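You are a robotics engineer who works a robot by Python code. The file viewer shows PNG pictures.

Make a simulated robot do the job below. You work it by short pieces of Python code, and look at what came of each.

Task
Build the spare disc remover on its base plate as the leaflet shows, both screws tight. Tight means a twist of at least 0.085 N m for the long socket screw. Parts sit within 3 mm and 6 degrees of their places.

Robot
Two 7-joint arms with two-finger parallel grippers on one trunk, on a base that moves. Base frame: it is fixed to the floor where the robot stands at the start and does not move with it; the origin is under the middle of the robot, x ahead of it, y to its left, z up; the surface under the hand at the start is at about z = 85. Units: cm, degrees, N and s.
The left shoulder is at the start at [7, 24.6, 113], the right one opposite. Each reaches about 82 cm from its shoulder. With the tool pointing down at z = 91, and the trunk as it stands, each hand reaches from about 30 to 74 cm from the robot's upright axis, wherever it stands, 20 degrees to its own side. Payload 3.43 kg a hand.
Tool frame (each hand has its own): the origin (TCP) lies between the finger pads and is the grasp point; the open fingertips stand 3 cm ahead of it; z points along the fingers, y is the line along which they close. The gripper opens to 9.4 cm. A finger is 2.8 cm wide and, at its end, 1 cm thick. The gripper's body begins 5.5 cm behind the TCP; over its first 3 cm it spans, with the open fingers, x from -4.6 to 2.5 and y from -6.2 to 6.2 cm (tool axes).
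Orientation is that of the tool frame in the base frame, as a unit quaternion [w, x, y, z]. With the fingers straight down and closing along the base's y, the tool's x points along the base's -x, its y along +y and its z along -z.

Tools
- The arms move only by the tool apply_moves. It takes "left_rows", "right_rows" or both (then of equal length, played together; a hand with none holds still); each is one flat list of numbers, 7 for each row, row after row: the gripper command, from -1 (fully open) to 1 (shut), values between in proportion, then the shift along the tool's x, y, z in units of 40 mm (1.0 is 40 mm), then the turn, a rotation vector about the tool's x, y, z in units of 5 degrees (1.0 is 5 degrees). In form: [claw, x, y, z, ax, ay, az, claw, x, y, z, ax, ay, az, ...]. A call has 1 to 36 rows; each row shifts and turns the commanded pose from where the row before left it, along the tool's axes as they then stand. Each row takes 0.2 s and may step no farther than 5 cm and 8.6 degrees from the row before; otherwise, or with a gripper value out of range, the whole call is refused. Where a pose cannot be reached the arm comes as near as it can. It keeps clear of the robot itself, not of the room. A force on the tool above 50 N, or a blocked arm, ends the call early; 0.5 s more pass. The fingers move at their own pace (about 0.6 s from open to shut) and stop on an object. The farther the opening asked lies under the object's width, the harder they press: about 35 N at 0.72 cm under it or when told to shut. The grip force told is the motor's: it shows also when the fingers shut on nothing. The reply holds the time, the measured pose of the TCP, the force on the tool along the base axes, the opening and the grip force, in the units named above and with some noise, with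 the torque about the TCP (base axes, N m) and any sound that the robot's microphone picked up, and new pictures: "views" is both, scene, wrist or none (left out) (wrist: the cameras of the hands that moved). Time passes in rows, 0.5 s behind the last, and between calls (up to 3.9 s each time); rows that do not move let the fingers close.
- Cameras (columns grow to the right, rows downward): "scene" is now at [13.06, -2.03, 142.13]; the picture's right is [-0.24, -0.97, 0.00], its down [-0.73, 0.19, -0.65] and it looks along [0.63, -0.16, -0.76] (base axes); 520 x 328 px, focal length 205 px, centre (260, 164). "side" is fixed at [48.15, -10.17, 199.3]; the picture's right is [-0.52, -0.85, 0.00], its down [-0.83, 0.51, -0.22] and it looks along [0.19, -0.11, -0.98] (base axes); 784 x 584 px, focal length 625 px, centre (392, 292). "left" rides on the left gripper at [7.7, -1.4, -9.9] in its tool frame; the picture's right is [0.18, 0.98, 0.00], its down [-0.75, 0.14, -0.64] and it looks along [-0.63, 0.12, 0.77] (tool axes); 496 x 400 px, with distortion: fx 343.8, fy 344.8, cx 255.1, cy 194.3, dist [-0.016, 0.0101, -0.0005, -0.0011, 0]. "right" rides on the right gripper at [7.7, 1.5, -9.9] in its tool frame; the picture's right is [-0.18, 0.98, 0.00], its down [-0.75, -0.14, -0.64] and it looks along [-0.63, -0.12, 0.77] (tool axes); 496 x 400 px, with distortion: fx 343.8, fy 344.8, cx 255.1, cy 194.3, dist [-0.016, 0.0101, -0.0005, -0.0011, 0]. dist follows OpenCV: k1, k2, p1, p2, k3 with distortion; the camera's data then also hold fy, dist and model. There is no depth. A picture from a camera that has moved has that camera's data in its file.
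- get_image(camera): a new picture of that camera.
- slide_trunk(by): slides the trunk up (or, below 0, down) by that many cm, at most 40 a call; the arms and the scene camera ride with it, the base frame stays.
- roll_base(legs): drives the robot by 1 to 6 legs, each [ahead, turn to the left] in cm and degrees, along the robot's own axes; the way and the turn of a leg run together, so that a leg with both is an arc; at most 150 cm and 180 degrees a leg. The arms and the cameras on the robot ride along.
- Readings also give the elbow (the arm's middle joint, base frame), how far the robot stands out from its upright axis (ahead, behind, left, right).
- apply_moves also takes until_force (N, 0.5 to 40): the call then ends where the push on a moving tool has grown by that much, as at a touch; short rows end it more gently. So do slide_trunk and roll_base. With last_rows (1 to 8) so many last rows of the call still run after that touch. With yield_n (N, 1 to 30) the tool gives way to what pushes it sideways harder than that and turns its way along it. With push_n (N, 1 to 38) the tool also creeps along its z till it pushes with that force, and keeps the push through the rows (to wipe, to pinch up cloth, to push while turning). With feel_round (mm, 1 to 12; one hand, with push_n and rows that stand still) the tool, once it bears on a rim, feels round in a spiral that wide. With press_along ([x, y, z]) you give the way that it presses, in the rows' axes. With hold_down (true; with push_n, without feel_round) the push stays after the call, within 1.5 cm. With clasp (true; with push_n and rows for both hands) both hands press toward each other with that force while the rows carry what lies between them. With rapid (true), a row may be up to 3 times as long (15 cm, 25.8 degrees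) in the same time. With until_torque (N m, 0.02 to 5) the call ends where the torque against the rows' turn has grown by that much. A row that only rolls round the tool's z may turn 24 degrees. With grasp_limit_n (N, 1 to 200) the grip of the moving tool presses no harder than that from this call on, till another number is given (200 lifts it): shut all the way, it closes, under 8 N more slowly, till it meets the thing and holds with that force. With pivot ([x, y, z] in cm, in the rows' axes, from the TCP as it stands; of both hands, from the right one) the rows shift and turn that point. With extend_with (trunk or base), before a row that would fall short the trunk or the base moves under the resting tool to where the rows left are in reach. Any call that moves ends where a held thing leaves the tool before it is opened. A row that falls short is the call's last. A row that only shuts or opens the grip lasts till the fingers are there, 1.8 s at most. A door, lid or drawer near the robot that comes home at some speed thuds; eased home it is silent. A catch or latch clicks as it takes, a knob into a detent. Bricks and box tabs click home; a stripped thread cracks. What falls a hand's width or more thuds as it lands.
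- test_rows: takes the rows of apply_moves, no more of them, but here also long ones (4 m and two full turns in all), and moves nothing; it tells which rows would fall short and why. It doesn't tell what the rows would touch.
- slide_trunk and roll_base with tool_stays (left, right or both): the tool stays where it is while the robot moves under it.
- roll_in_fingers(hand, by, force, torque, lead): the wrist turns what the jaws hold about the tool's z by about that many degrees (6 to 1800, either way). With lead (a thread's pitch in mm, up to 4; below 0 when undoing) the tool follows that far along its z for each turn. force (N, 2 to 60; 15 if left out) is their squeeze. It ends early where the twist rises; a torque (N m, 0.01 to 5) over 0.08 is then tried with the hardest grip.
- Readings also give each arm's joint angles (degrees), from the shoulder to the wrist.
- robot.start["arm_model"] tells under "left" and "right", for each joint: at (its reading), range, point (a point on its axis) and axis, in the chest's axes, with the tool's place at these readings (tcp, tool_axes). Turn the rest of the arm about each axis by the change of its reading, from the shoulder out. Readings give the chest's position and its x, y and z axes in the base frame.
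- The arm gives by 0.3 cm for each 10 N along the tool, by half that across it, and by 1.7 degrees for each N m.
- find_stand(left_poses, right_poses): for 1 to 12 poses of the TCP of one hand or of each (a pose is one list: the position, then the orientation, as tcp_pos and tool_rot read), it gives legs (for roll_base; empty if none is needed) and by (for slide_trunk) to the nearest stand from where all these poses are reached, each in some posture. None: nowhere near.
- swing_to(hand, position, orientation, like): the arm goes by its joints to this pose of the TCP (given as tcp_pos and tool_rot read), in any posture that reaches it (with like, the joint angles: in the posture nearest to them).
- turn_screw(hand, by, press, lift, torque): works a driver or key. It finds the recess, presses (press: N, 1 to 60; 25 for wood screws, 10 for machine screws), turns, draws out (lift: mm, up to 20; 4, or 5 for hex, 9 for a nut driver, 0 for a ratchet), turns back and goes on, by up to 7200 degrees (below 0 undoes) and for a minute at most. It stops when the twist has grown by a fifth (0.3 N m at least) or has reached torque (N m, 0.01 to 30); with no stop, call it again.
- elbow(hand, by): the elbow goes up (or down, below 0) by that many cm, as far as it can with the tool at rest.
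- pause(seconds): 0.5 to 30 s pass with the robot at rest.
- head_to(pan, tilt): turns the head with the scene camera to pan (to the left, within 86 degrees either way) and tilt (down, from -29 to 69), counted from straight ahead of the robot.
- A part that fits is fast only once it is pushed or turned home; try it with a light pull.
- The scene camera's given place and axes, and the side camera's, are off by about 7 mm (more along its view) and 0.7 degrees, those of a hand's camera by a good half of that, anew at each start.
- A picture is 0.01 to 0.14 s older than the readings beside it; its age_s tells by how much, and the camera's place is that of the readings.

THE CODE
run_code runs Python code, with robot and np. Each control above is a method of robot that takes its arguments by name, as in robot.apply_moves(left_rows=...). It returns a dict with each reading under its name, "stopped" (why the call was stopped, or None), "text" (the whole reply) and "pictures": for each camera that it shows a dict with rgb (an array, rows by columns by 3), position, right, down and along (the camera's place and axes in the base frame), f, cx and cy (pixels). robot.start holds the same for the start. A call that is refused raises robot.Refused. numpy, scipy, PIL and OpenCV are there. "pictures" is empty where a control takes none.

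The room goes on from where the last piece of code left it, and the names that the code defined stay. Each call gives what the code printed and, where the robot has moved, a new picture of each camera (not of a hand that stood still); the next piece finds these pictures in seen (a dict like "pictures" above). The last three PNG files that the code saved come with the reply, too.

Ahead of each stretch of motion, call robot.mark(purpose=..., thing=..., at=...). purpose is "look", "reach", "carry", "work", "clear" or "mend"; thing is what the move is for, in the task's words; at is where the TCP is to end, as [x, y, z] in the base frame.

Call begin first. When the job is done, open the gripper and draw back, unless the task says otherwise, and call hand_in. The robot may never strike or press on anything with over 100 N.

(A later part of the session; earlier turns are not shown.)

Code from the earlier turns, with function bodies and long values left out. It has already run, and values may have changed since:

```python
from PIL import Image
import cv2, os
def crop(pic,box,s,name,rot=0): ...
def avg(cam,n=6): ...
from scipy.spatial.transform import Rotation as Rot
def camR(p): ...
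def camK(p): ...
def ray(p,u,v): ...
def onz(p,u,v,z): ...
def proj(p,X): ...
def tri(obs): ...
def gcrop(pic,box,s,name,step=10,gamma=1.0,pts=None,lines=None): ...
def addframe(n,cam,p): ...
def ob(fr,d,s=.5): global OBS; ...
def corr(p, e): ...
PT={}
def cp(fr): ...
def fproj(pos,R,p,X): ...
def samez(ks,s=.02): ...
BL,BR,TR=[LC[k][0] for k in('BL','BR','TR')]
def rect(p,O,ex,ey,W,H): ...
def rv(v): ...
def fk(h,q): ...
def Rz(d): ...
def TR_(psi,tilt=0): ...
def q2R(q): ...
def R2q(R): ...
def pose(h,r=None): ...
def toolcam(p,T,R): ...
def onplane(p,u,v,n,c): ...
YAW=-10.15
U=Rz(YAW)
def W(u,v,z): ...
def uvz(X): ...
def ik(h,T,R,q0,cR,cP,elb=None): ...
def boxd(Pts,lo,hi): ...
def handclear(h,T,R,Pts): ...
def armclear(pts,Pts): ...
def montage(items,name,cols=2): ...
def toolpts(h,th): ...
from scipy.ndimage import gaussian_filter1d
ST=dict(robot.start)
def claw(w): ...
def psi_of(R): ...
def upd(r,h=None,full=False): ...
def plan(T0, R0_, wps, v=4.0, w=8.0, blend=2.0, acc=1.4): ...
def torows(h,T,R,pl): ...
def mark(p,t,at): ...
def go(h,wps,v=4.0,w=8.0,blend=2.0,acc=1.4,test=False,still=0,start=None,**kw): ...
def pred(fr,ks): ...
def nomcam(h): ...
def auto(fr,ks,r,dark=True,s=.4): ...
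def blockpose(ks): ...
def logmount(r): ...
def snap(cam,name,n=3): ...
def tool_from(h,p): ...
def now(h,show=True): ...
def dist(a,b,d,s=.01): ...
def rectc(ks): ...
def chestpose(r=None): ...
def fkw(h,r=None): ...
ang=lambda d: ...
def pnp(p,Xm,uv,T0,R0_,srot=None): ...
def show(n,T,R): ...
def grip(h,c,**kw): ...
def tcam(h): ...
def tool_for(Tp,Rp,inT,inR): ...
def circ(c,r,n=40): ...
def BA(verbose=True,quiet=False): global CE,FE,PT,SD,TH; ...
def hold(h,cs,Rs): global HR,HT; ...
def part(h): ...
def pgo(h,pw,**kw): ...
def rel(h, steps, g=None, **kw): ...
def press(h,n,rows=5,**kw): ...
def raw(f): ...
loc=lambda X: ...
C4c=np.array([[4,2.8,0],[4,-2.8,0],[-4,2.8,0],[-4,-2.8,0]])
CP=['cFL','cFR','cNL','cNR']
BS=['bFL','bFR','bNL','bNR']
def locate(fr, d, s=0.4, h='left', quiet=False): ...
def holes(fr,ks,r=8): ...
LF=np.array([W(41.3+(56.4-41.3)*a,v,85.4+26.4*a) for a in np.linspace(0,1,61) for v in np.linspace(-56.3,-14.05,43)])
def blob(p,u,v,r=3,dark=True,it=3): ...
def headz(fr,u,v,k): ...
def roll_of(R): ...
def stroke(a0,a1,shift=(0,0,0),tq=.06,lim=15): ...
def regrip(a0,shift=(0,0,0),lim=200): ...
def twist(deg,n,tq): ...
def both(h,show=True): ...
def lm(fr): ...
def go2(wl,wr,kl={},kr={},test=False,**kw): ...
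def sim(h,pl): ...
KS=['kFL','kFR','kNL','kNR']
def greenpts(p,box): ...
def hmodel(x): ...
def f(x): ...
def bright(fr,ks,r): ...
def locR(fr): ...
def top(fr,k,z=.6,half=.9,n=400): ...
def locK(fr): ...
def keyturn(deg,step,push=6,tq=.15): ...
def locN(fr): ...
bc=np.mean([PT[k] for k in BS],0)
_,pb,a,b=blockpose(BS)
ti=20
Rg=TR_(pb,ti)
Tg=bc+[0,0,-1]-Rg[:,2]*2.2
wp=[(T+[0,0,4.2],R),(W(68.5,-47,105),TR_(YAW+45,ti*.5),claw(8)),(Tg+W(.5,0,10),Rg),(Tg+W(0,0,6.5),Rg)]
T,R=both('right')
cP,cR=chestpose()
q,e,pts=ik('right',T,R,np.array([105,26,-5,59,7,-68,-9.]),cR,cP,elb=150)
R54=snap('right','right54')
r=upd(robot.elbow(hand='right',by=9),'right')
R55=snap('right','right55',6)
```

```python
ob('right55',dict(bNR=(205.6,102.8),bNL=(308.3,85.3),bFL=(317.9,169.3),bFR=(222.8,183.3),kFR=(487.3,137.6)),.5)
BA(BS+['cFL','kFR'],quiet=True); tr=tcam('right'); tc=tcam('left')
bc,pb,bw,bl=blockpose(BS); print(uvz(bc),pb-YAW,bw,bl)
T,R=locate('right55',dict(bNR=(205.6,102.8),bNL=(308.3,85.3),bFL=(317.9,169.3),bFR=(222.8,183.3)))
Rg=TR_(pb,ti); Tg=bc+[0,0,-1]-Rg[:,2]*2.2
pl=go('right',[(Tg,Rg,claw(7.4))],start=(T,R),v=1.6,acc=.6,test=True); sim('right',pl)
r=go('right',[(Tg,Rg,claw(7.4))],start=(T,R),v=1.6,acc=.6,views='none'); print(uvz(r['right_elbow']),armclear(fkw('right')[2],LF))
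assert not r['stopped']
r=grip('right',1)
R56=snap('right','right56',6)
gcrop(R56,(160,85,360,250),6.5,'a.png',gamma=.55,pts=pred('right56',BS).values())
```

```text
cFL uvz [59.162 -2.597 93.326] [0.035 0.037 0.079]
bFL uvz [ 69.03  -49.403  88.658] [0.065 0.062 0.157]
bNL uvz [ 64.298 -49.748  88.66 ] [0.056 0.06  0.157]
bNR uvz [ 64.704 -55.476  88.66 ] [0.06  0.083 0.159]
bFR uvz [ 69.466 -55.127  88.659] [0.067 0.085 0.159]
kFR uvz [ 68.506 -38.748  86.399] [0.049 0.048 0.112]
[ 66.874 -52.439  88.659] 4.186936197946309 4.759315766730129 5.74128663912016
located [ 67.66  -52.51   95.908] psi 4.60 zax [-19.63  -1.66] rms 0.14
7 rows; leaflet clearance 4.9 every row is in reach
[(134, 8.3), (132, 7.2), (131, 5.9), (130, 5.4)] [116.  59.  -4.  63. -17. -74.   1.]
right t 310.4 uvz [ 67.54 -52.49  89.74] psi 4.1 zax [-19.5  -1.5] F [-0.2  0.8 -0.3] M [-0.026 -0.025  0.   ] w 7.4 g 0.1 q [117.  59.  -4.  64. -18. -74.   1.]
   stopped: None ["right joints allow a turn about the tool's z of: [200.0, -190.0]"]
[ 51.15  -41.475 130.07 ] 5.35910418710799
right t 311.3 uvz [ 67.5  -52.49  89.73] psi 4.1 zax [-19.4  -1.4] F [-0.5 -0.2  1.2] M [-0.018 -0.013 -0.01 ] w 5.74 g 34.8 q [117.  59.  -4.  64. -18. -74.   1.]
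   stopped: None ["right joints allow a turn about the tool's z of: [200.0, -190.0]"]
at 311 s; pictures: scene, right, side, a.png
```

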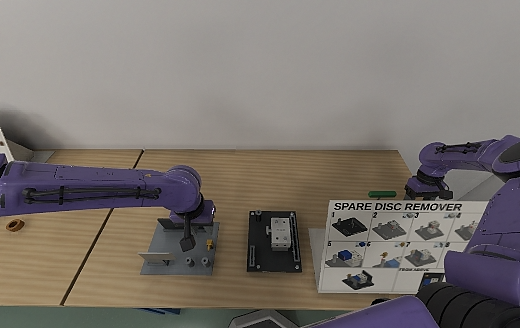

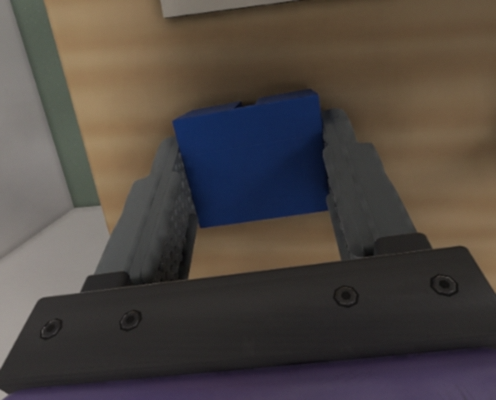

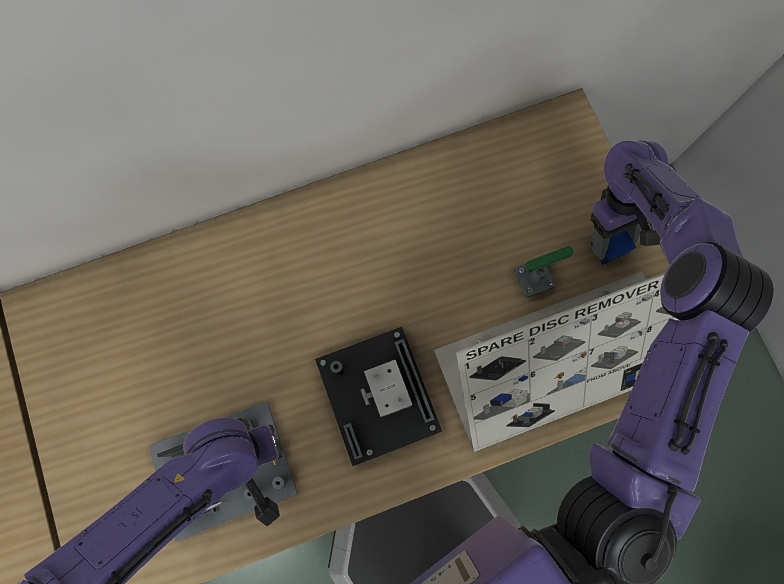

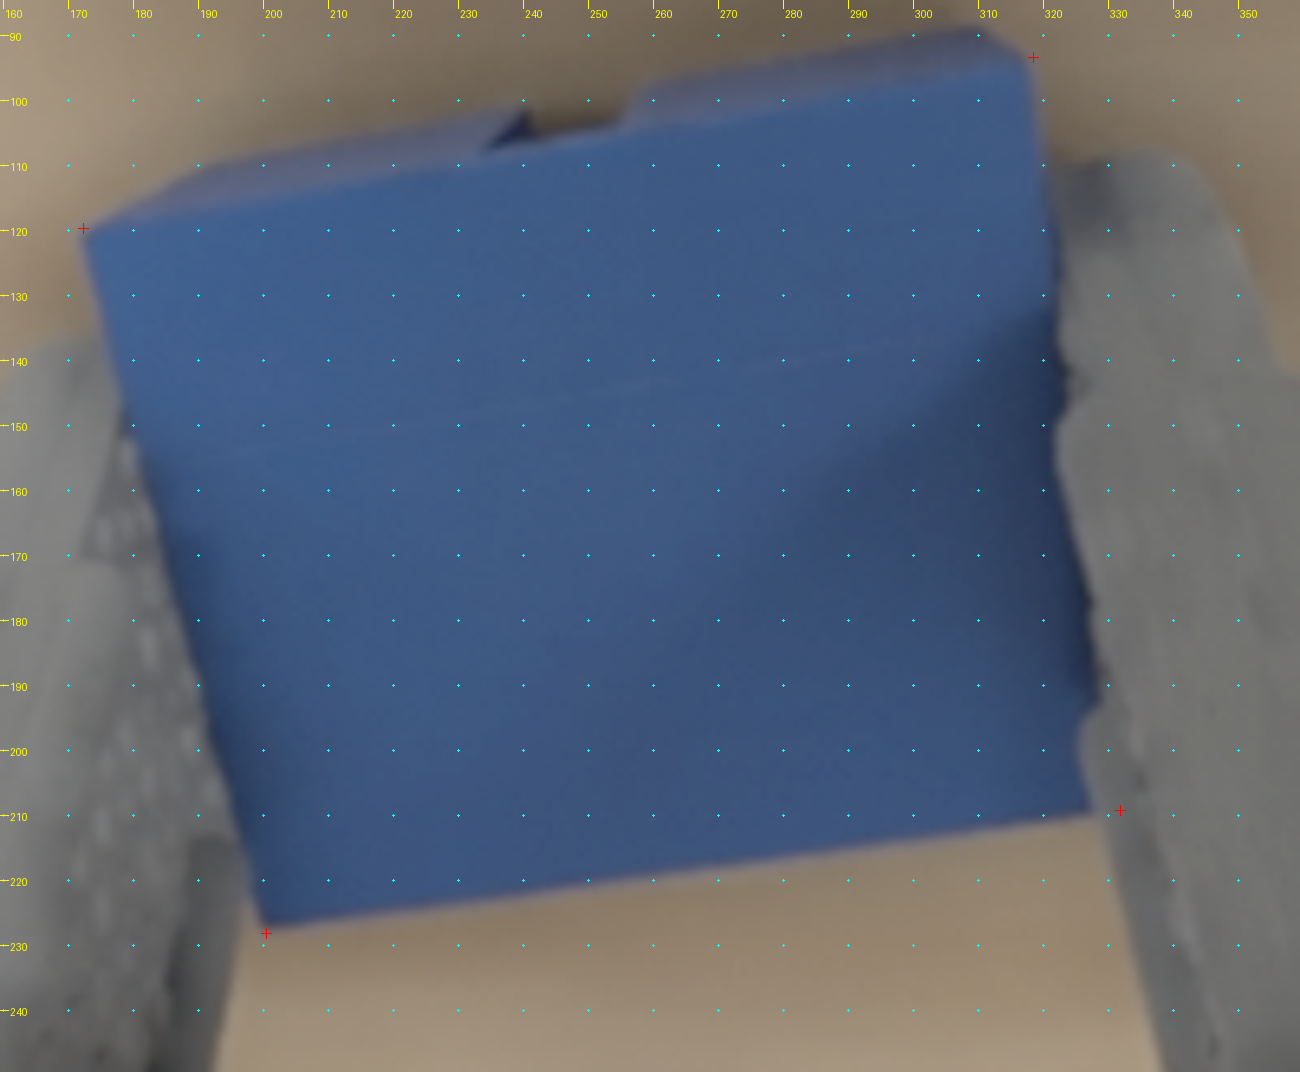

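```python
BM=np.array([[-2.37,-2.87,0],[-2.37,2.87,0],[2.37,-2.87,0],[2.37,2.87,0],[-2.37,-2.87,-3.55],[-2.37,2.87,-3.55]])
uvb=[(171.3,120.2),(318.2,93.6),(199.8,227.6),(331.8,209.4),(191,110),(310.8,88)]
p=raw('right56'); b0,Rb0=pnp(p,BM[:4],uvb[:4],bc,Rz(pb),[.15,.15,5]); show('blue',b0,Rb0); print(proj(p,b0+BM@Rb0.T)-uvb)
locb=lambda X:np.round(Rb0.T@(X-b0),2)
print('corners',[locb(onz(p,u,v,b0[2])) for u,v in uvb[:4]])
g=cv2.GaussianBlur(R56['f32'].mean(2),(0,0),.7)
prof=[]
for x in np.arange(-1.6,.2,.03):
    uv=proj(p,b0+np.array([[x,y,0] for y in np.linspace(-2.2,2,120)])@Rb0.T).astype(np.float32)
    prof.append((x,cv2.remap(g.astype(np.float32),uv[:,:1],uv[:,1:],cv2.INTER_LINEAR).mean()))
prof=np.array(prof); dv=prof[:,1]-gaussian_filter1d(prof[:,1],4); print('seam from near face',np.round(prof[np.argsort(-dv)[:5],0]+2.37,2),np.round(np.sort(-dv)[:5],2))
print('slot',[locb(onz(p,u,v,b0[2]-3.55)) for u,v in[(241,101),(258.5,97.3)]])
hold('right',b0,Rb0); print(HT,HR)
cc=np.mean([PT[k] for k in CP],0); print(uvz(cc),blockpose(CP)[1]-YAW)
Rbp=Rz(blockpose(CP)[1]+90); BP=cc+Rbp[:,0]*(2.8+.1+2.37)
Th,Rh=tool_for(BP+[0,0,5.0],Rbp,HT,HR); print(uvz(Th))
T,R=both('right')
wp=[(T+W(.5,0,12),R),(W(69,-47,108.5),TR_(pb+10,20)),(W(69,-28,108.5),TR_(YAW+50,20)),(W(67,-6,104),Rh),(Th+W(1,-.5,2.5),Rh),(Th,Rh)]
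kw=dict(start=(T,R),v=3.5,acc=.8,blend=2.5,still=1)
pl=go('right',wp,test=True,**kw); sim('right',pl)
Tl,Rl=pose('left'); ptsl=fkw('left')[2]
def handpts(h,T,R):
    y=-1.4 if h=='left' else 1.5; o=[]
    for lo,hi in[([-4.6,-5.5,-12],[2.5,5.5,-5.5]),([-4.5,-4.5,-23],[4.5,4.5,-12]),([3,y-2,-15],[10,y+2,-8.5])]:
        o.append(np.array(np.meshgrid(*[np.linspace(a,b,6) for a,b in zip(lo,hi)])).reshape(3,-1).T)
    return np.concatenate(o)@R.T+T
from scipy.spatial.distance import cdist
print('hand to hand',min(cdist(handpts('left',Tl,Rl),handpts('right',a,b)).min() for a,b,_ in pl))
```

```text
pnp rms px 0.23
blue [ 66.866 -52.457  88.699] rotvec(table axes) [0.02 0.04 4.16]
[[ 0.34  -0.178]
 [-0.082 -0.199]
 [-0.048  0.439]
 [-0.225 -0.007]
 [ 1.616 -0.644]
 [-0.953 -0.218]]
corners [array([-2.37, -2.89, -0.  ]), array([-2.36,  2.87, -0.  ]), array([ 2.35, -2.86,  0.  ]), array([2.37, 2.88, 0.  ])]
seam from near face [1.52 1.49 1.55 1.82 1.79] [-0.48 -0.48 -0.19 -0.14 -0.13]
slot [array([-2.34, -0.45, -3.55]), array([-2.37,  0.41, -3.55])]
[0.338 0.017 1.296] [[-0.941  0.002  0.339]
 [ 0.001  1.    -0.002]
 [-0.339 -0.002 -0.941]]
[56.558 -3.788 93.324] -0.20418091713363218
[56.596  2.239 99.429]
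pose right [ 67.56 -52.45  89.77] psi 4.09 zax [-19.39  -1.45]
28 rows; leaflet clearance 3.9 every row is in reach
[(130, 5.6), (133, 7.7), (137, 11.2), (142, 12.9), (145, 14.4), (147, 14.0), (148, 13.4), (149, 12.1), (149, 10.2), (148, 10.2), (147, 12.1), (147, 13.7), (146, 15.6), (145, 15.9)] [136.  -9.  33. 111. -24. -59.   6.]
hand to hand 0.5593075554433695
at 311 s; pictures: scene, side
```

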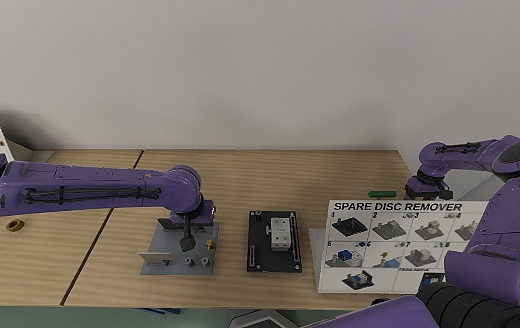

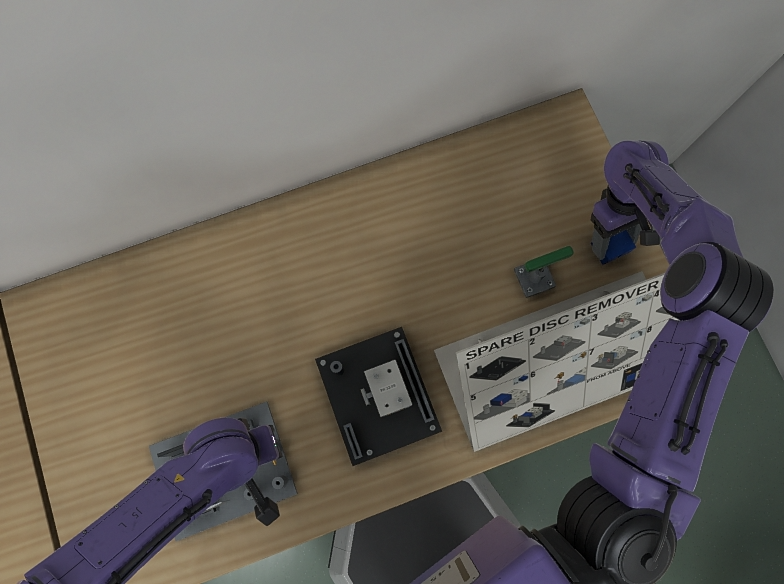

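```python
BP=cc+Rbp[:,0]*(2.8+.125+2.37); Th,Rh=tool_for(BP+[0,0,4.8],Rbp,HT,HR)
wp[-2:]=[(Th+W(1,-.3,2.7),Rh),(Th,Rh)]
mark('carry','blue pusher block',Th-[0,0,4.8])
r=go2([(W(54.1,28,101),TR_(YAW))],wp,dict(v=1,acc=.3),dict(v=3.5,acc=.8,blend=2.5))
print(uvz(r['right_elbow']),armclear(fkw('right')[2],LF))
R57=snap('right','right57',6)
gcrop(R57,(120,0,400,250),4.6,'a.png',gamma=.6,pts=list(pred('right57',CP).values())+uvb+list(proj(cp('right57'),cc+C4c@U.T)))
```

```text
pose left [ 54.29  18.6  100.89] psi -0.31 zax [-0.01 -0.31]
pose right [ 67.56 -52.45  89.77] psi 4.09 zax [-19.39  -1.45]
13 27 clear 26.675644699803275 3.881467487340351
every row is in reach
left t 317.3 uvz [ 54.14  28.16 100.93] psi 0.1 zax [-0.1  0.2] F [-0.2 -0.7 -0.4] M [0.005 0.031 0.01 ] w 3.23 g 0.0 q [123.  41.  44. 120. -59. -69.  70.]
right t 317.3 uvz [56.75  2.25 99.12] psi 89.7 zax [ -0.1 -19.6] F [ 0.3  0.1 -1.4] M [-0.01  -0.002  0.01 ] w 5.74 g 35.1 q [131.  -3.  37. 111. -32. -65.  14.]
   stopped: None ["left joints allow a turn about the tool's z of: [250.0, -180.0]", "right joints allow a turn about the tool's z of: [50.0, -250.0]"]
[ 52.424 -11.938 142.96 ] 15.955990267506781
at 317 s; pictures: scene, right, left, side, a.png
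```

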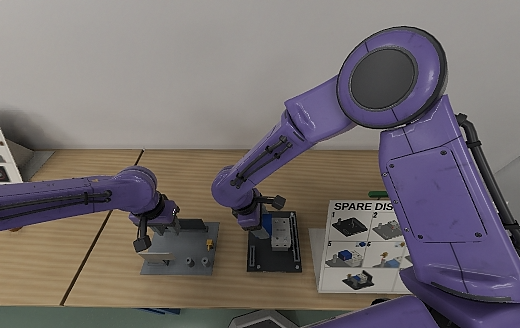

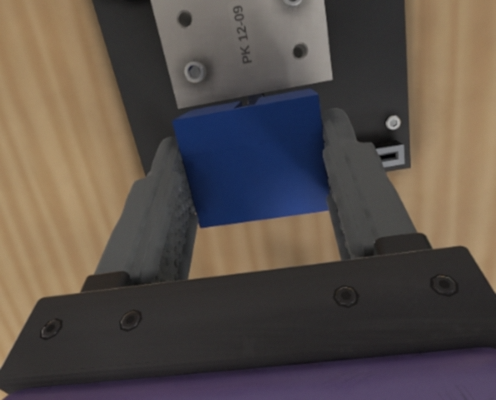

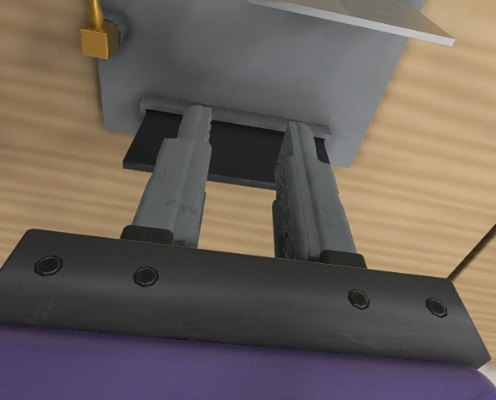

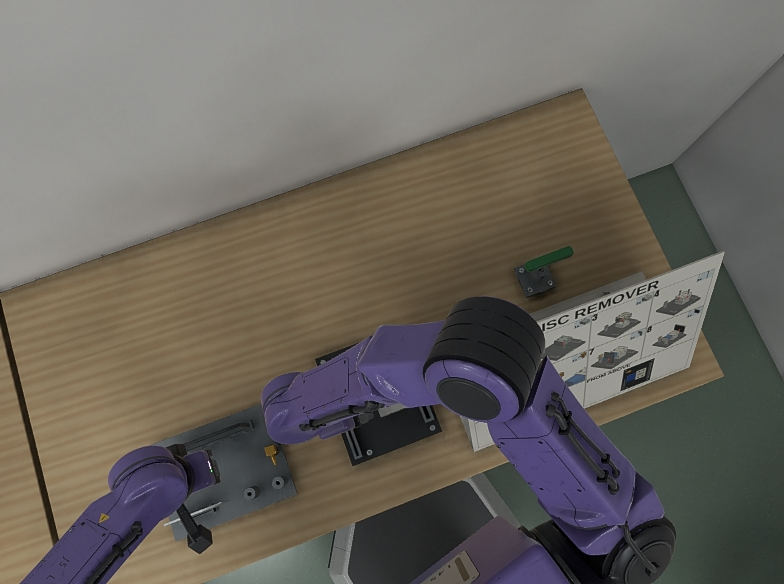

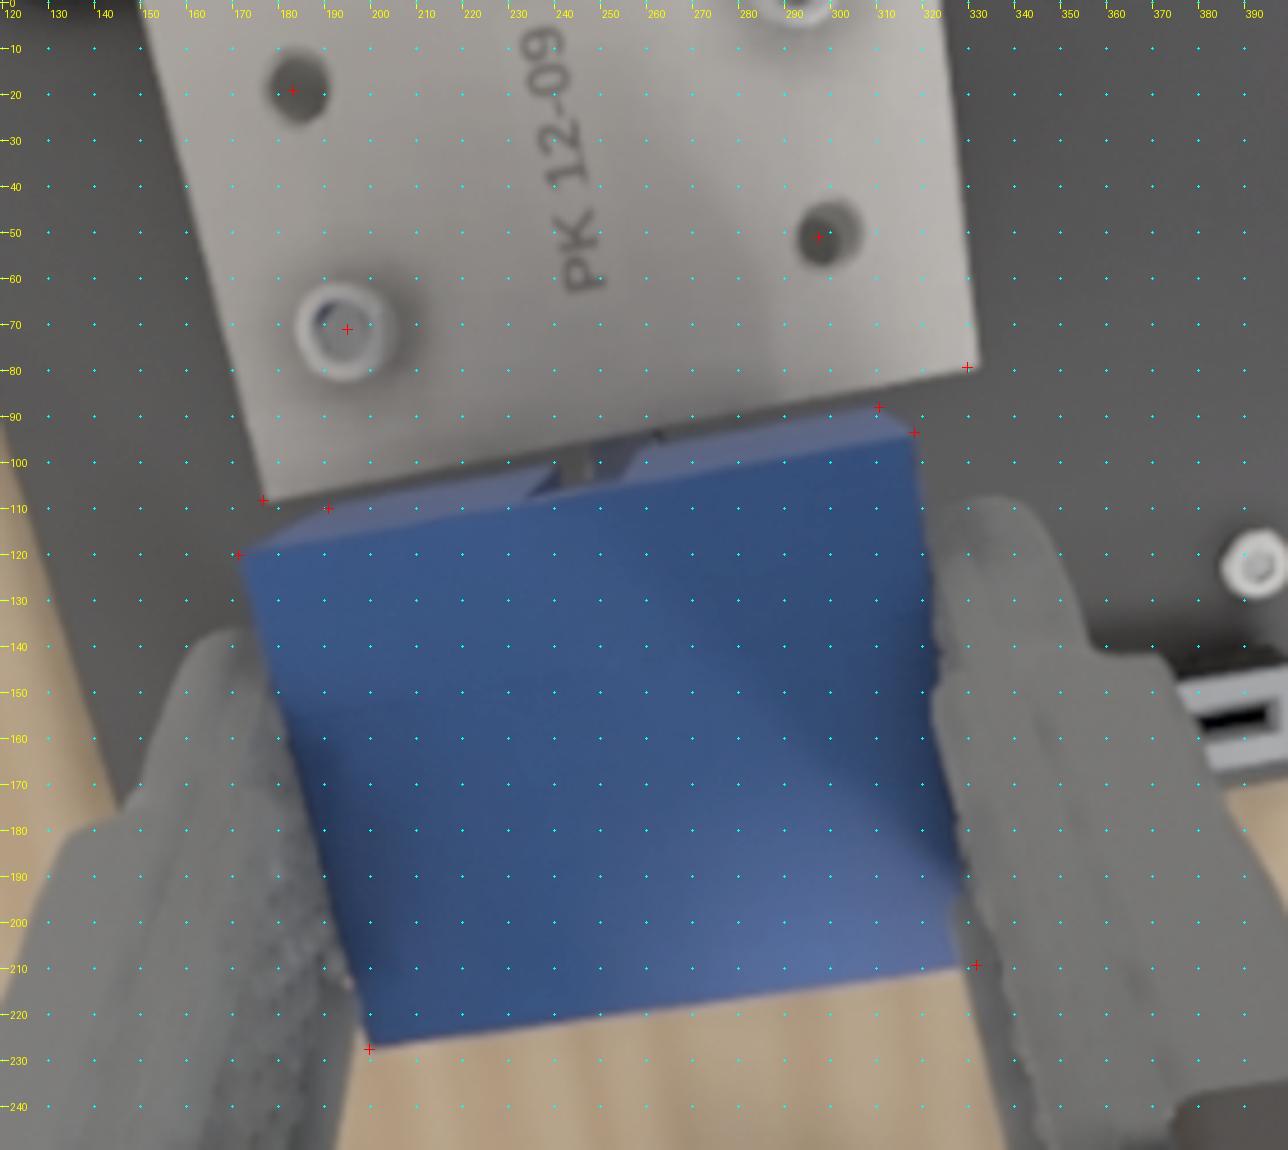

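```python
Rc_=Rz(blockpose(CP)[1]); PT['ccFL']=cc+Rc_@C4c[0]; PT['ccNL']=cc+Rc_@C4c[2]
def locB(fr,extra={}):
    d={k:v-[0,.4] for k,v in holes(fr,[k for k in('cFR','cNL') if pred(fr,[k])[k][1]>9],11).items()}
    T,R=locate(fr,d|bright(fr,['sNL'],11)|extra); b,Rb=T+R@HT,R@HR
    eb=Rc_.T@(b+Rb@[-1.2,0,-3.55]-(BP+Rbp@[-1.2,0,-3.55])); er=np.degrees(Rot.from_matrix(Rb@Rbp.T).as_rotvec())@U
    print('slot mouth offset',np.round(eb,3),'rot',np.round(er,2)); return T,R,eb,er
T,R,eb,er=locB('right57',{'ccFL':(177,108.9),'ccNL':(332.8,79.5)})
Tn,Rn=tool_for(BP+[0,0,3.9]+W(eb[0],eb[1],0)*.4,Rbp,HT,HR)
r=go('right',[(Tn,Rn)],start=(T,R),v=.4,acc=.4,views='none')
R58=snap('right','right58',6); T,R,eb,er=locB('right58')
gcrop(R58,(160,60,350,130),7,'a.png',gamma=.6,pts=list(pred('right58',['ccFL','ccNL']).values()))
```

```text
located [56.705  2.259 99.062] psi 89.65 zax [ -0.19 -19.49] rms 0.42
slot mouth offset [ 0.089 -0.011  4.636] rot [-0.08  0.22 -0.06]
right t 318.3 uvz [56.51  2.17 98.44] psi 89.8 zax [ -0.1 -19.4] F [-0.8  0.6 -0.6] M [ 0.028  0.015 -0.02 ] w 5.74 g 35.5 q [130.  -4.  36. 111. -32. -64.  14.]
   stopped: None ["right joints allow a turn about the tool's z of: [50.0, -250.0]"]
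located [56.499  2.262 98.441] psi 89.59 zax [ -0.1  -19.51] rms 0.21
slot mouth offset [-0.109 -0.011  4.016] rot [-0.11  0.1  -0.13]
at 318 s; pictures: scene, right, side, a.png
```

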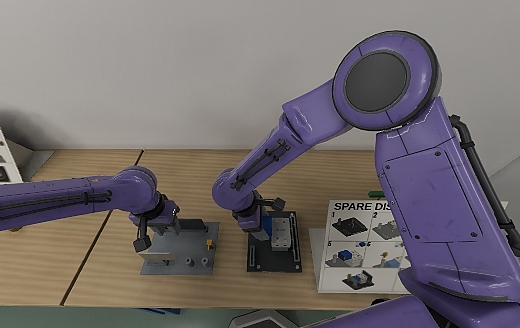

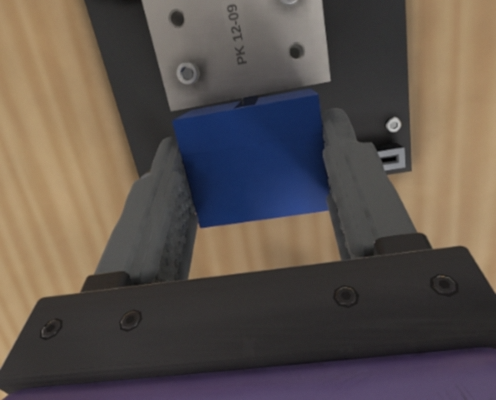

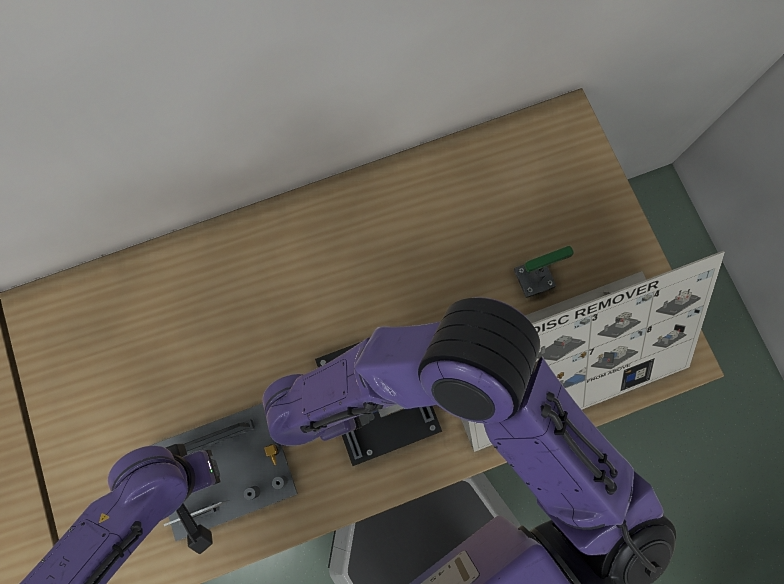

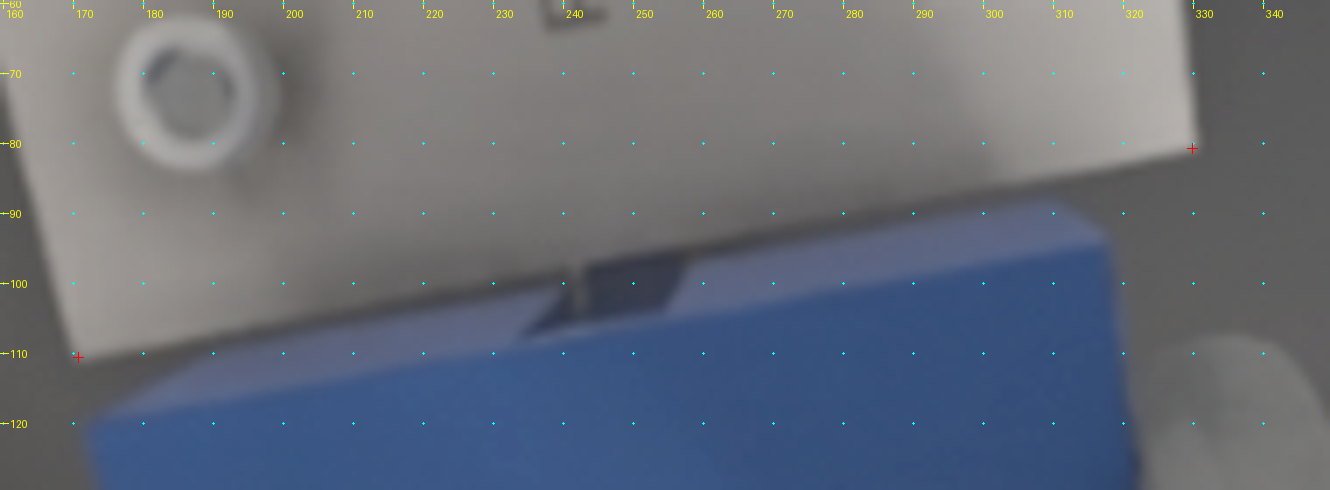

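```python
r=rel('right',[(.11,.04,-.2,1),(0,0,-.4,1),(0,0,-.84,6),(0,0,-2.0,6),(0,0,-1.2,8)],until_force=7)
R59=snap('right','right59',6); T,R,eb,er=locB('right59')
gcrop(R59,(110,0,400,250),4.4,'a.png',gamma=.6,pts=list(pred('right59',['ccFL','ccNL']).values())+uvb)
```

```text
right t 323.0 uvz [56.67  2.29 94.62] psi 89.7 zax [ -0.  -19.3] F [-1.4 -0.9  0.1] M [-0.067  0.09  -0.03 ] w 5.74 g 35.0 q [125.  -7.  34. 108. -36. -59.  14.]
   stopped: stopped in row 21 (right hand): the force on the tool changed by as much as was asked; the commanded pose now lies on the row's line, as far along as the tool got ["right joints allow a turn about the tool's z of: [50.0, -240.0]", "stopped in row 21 (right hand): the force on the tool changed by as much as was asked; the commanded pose now lies on the row's line, as far along as the tool got"]
located [56.606  2.352 94.571] psi 89.61 zax [  0.03 -19.35] rms 0.33
slot mouth offset [0.009 0.093 0.14 ] rot [ 0.06 -0.02 -0.1 ]
at 323 s; pictures: scene, right, side, a.png
```

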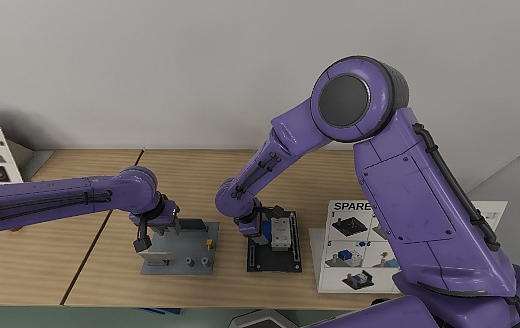

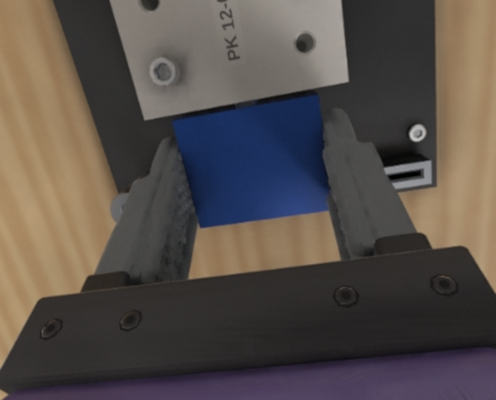

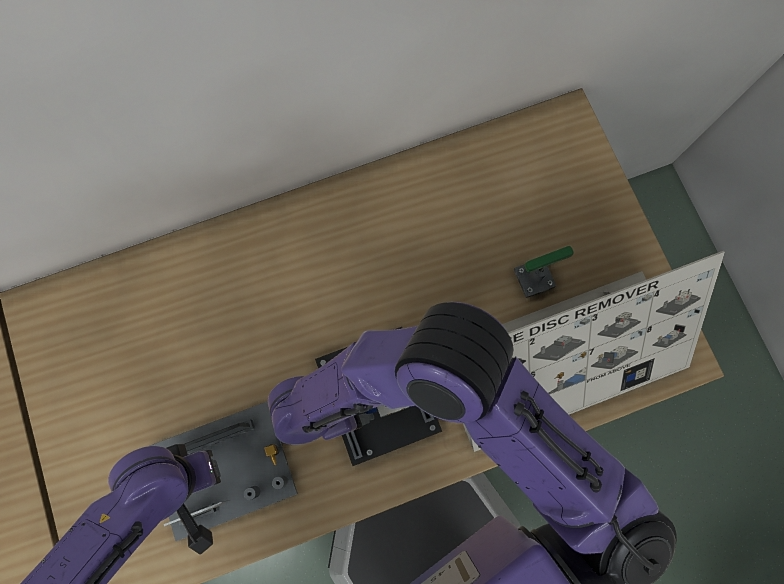

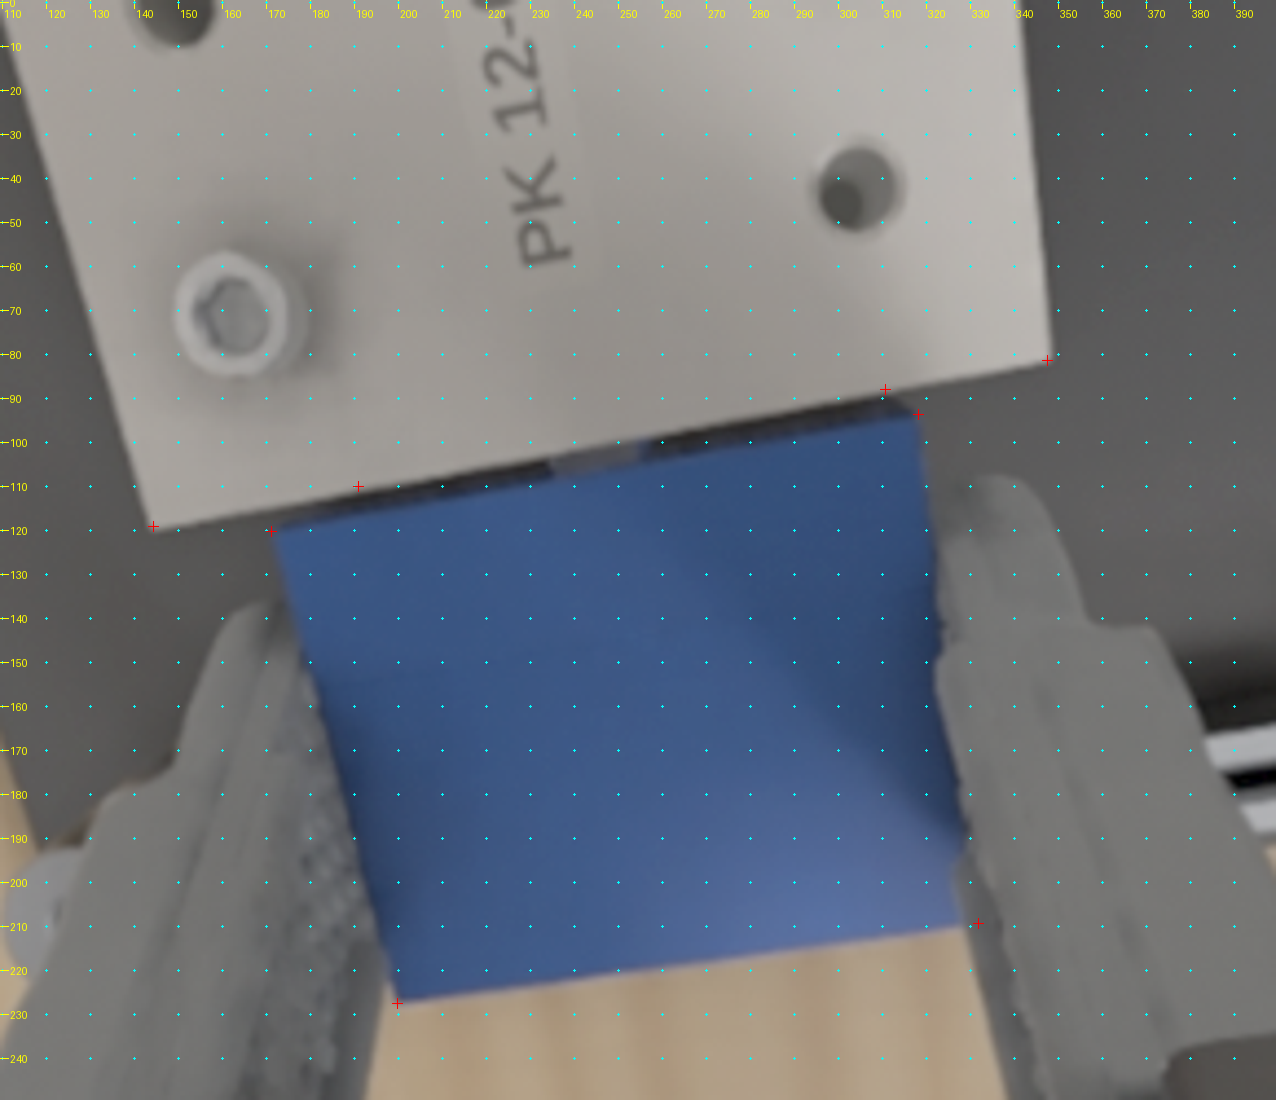

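```python
mark('work','blue pusher block',T)
r=press('right',16,5)
R60=snap('right','right60',4); T,R,eb,er=locB('right60')
L60=snap('left','left60',4)
gcrop(R60,(110,0,400,250),3,'a.png',gamma=.6,pts=list(pred('right60',['ccFL','ccNL']).values())+uvb)
a=rect(cp('right0'),BL+TR-BR,(BR-BL)/3200,(BR-TR)/2260,3200,2260); Image.fromarray(np.clip(np.hstack([a[1560:2200,400:1200],a[1000:1640,1000:1700]])*1.2,0,255).astype(np.uint8)).save('b.png')
```

```text
right t 324.1 uvz [56.68  2.31 94.59] psi 89.6 zax [ -0.1 -20.1] F [-5.6 -4.7 14.2] M [-0.362  0.149 -0.04 ] w 5.74 g 34.8 q [125.  -7.  33. 107. -35. -60.  14.]
   stopped: None ["right joints allow a turn about the tool's z of: [50.0, -220.0]"]
located [56.617  2.365 94.502] psi 89.50 zax [ -0.12 -19.87] rms 0.27
slot mouth offset [0.007 0.062 0.09 ] rot [-0.49  0.09 -0.21]
at 324 s; pictures: scene, side, a.png, b.png
```

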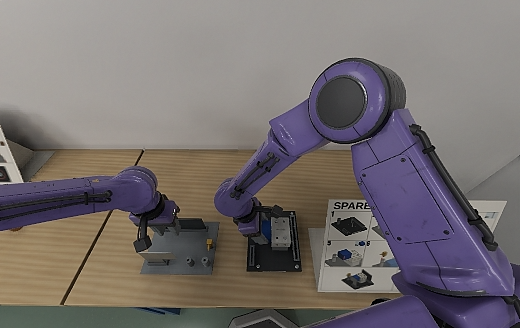

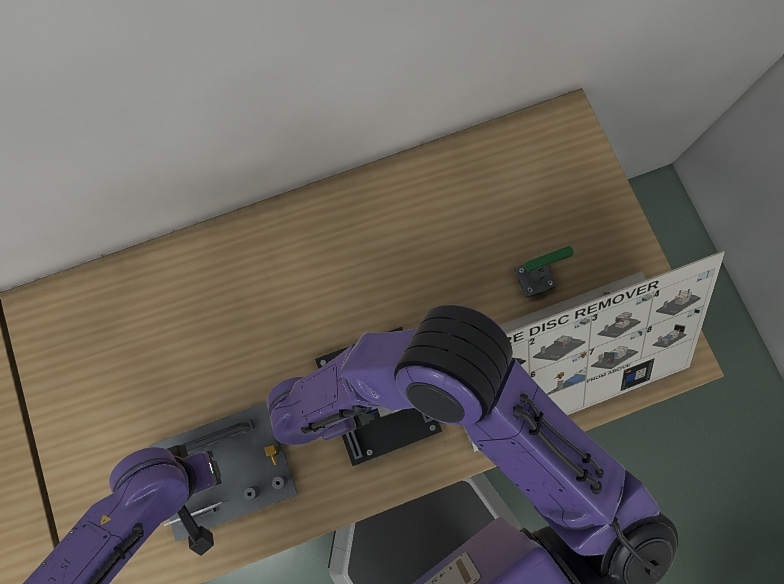

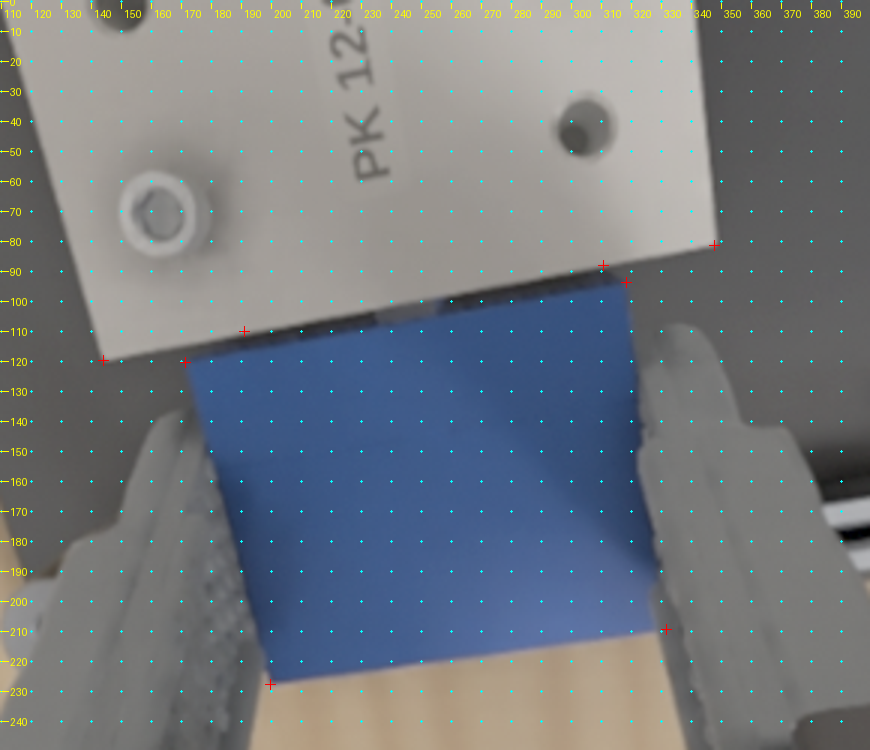

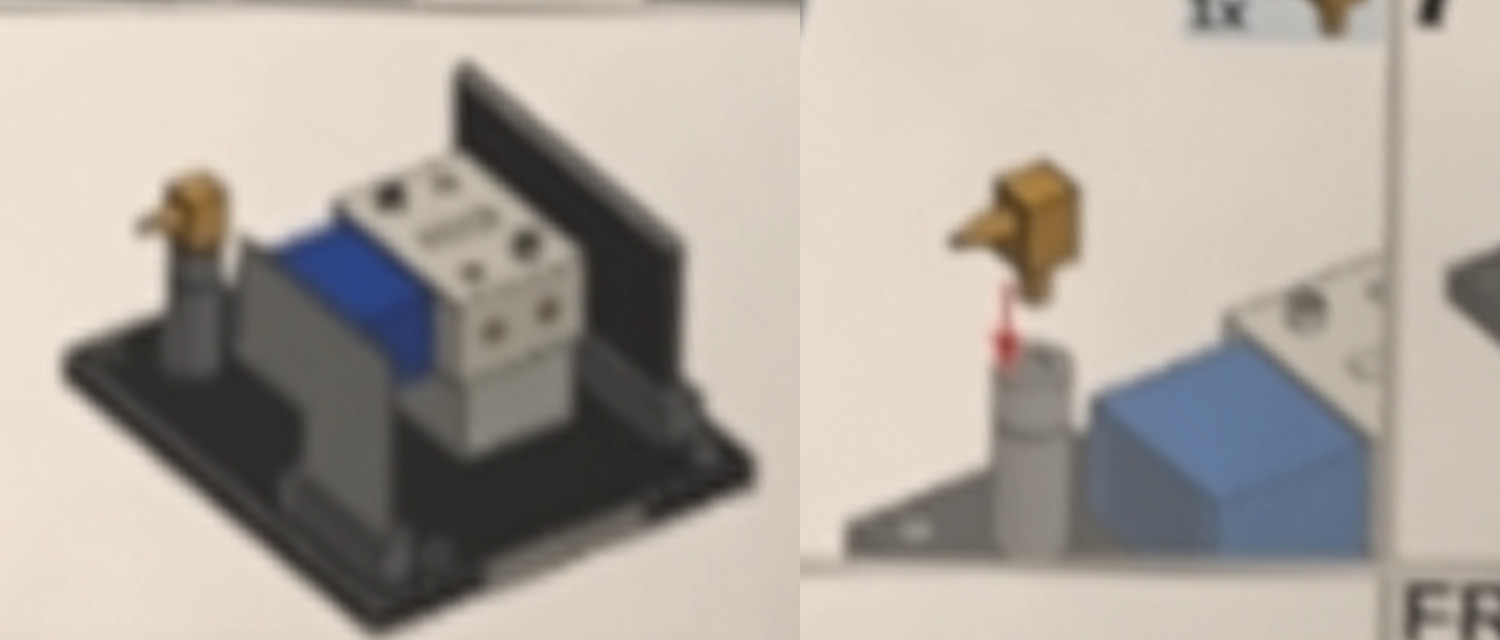

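```python
mark('clear','blue pusher block',W(50,-30,121))
r=grip('right',claw(6.8))
T,R=both('right')
wr=[(T+W(0,.5,5),R),(W(55,-2,110),TR_(YAW+80,8)),(W(52,-9,120),TR_(YAW+65)),(W(50,-28,121),TR_(YAW+40))]
nz=uvz(PT['nz']); wl=[(W(nz[0],nz[1]+2,99),TR_(YAW)),(W(nz[0],nz[1],94.2),TR_(YAW))]
kl=dict(v=1.2,acc=.15,blend=2); kr=dict(v=3.5,acc=1.1,blend=3)
pl,pr=go2(wl,wr,kl,kr,test=True); sim('right',pr)
print('hand to hand',np.round([cdist(handpts('left',a[0],a[1]),handpts('right',b[0],b[1])).min() for a,b in zip(pl,pr)],1))
```

```text
right t 326.2 uvz [56.68  2.31 94.6 ] psi 89.6 zax [ -0.1 -20.1] F [ 0.1 -0.1  0.1] M [ 0.018  0.013 -0.02 ] w 6.79 g 0.0 q [125.  -8.  33. 107. -35. -60.  14.]
   stopped: None ["right joints allow a turn about the tool's z of: [40.0, -240.0]"]
pose right [56.66  2.35 94.54] psi 89.60 zax [ -0.13 -20.02]
pose left [ 54.08  27.98 100.94] psi 0.05 zax [-0.03  0.2 ]
pose right [56.66  2.35 94.54] psi 89.60 zax [ -0.13 -20.02]
19 17 clear 26.49729575102341 4.412711967582388
right hand would fall short: row 12, 13, 15 (row 12: joint 1, 4 at its end (1 is at the shoulder); short by 2.0 cm and 3.0 degrees; the last pose is in reach with the trunk moved by -5.0 cm; with extend_with the robot looks for a place from which the rows are in reach)
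[(140, 15.3), (142, 16.1), (144, 13.4), (143, 13.3), (140, 15.7), (135, 17.4), (128, 16.6), (124, 17.3), (124, 18.7), (124, 18.7)] [ 113.  110.  105.  143.   11. -163.   87.]
hand to hand [ 8.   8.2  8.3  9.9 12.5 14.9 16.3 17.5 18.5 20.  22.3 25.1 28.1 31.2
 33.9 35.6 36.2 36.2 36.2 36.2]
at 326 s; pictures: scene, right, side
```

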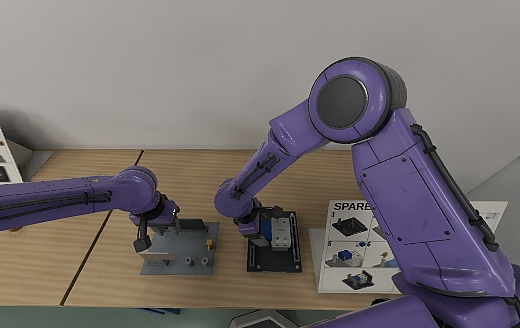

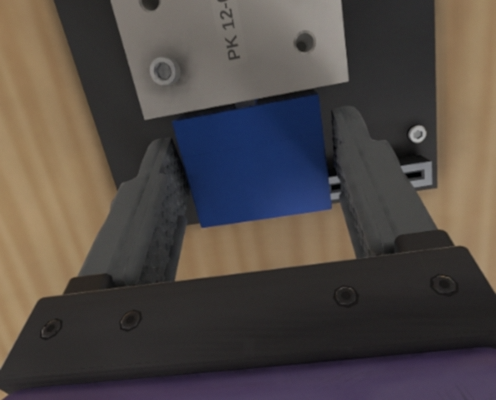

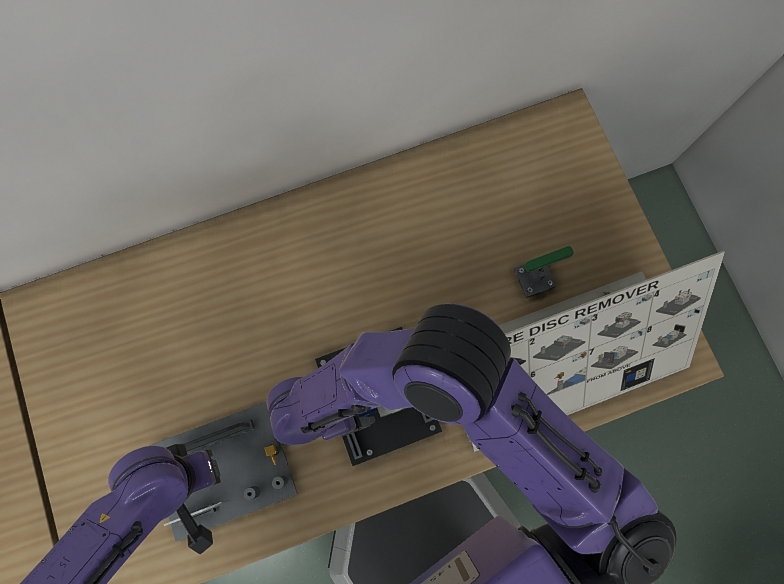

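```python
wr=[(T+W(0,.5,5),R),(W(64,-2,106),TR_(YAW+90,12)),(W(69,-12,112),TR_(YAW+90,5)),(W(69,-28,114),TR_(YAW+90))]
pl,pr=go2(wl,wr,kl,kr,test=True); sim('right',pr)
hh=min(cdist(handpts('left',a[0],a[1]),handpts('right',b[0],b[1])).min() for a,b in zip(pl,pr)); print(hh); assert hh>4
mark('reach','nozzle',W(nz[0],nz[1],90.7))
r=go2(wl,wr,kl,kr); print(uvz(ST['right_elbow']),armclear(fkw('right')[2],LF))
L61=snap('left','left61',4); both('left')
gcrop(L61,(200,40,310,160),9,'a.png',gamma=.8,pts=pred('left61',['nz','tFR']).values())
```

```text
pose left [ 54.08  27.98 100.94] psi 0.05 zax [-0.03  0.2 ]
pose right [56.66  2.35 94.54] psi 89.60 zax [ -0.13 -20.02]
19 16 clear 26.49729575102341 6.019032696682689
every row is in reach
[(140, 15.3), (142, 16.1), (143, 13.6), (143, 12.4), (142, 12.8), (140, 14.0), (136, 14.6), (131, 14.8), (130, 14.2), (130, 14.2)] [ 167.   82.   21.  113.  -41. -115.  -11.]
8.008052223021128
pose left [ 54.08  27.98 100.94] psi 0.05 zax [-0.03  0.2 ]
pose right [56.66  2.35 94.54] psi 89.60 zax [ -0.13 -20.02]
19 16 clear 26.49729575102341 6.019032696682689
every row is in reach
left t 330.6 uvz [54.05 18.79 94.12] psi 0.1 zax [-0.1  0.2] F [-0.5 -0.5  0.6] M [-0.006 -0.021  0.   ] w 3.23 g 0.1 q [112.  21.  46. 115. -68. -58.  84.]
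right t 330.6 uvz [ 69.09 -28.16 112.96] psi 90.2 zax [0.2 0.8] F [ 0.2 -0.2  0. ] M [ 0.015 -0.028 -0.02 ] w 6.79 g 0.1 q [ 168.   83.   18.  113.  -44. -113.  -13.]
   stopped: None ["left joints allow a turn about the tool's z of: [260.0, -140.0]", "right joints allow a turn about the tool's z of: [180.0, -160.0]"]
[ 41.719 -47.755 129.66 ] 13.495585446199353
pose left [54.02 18.74 94.06] psi 0.07 zax [-0.01  0.15]
at 331 s; pictures: scene, right, left, side, a.png
```

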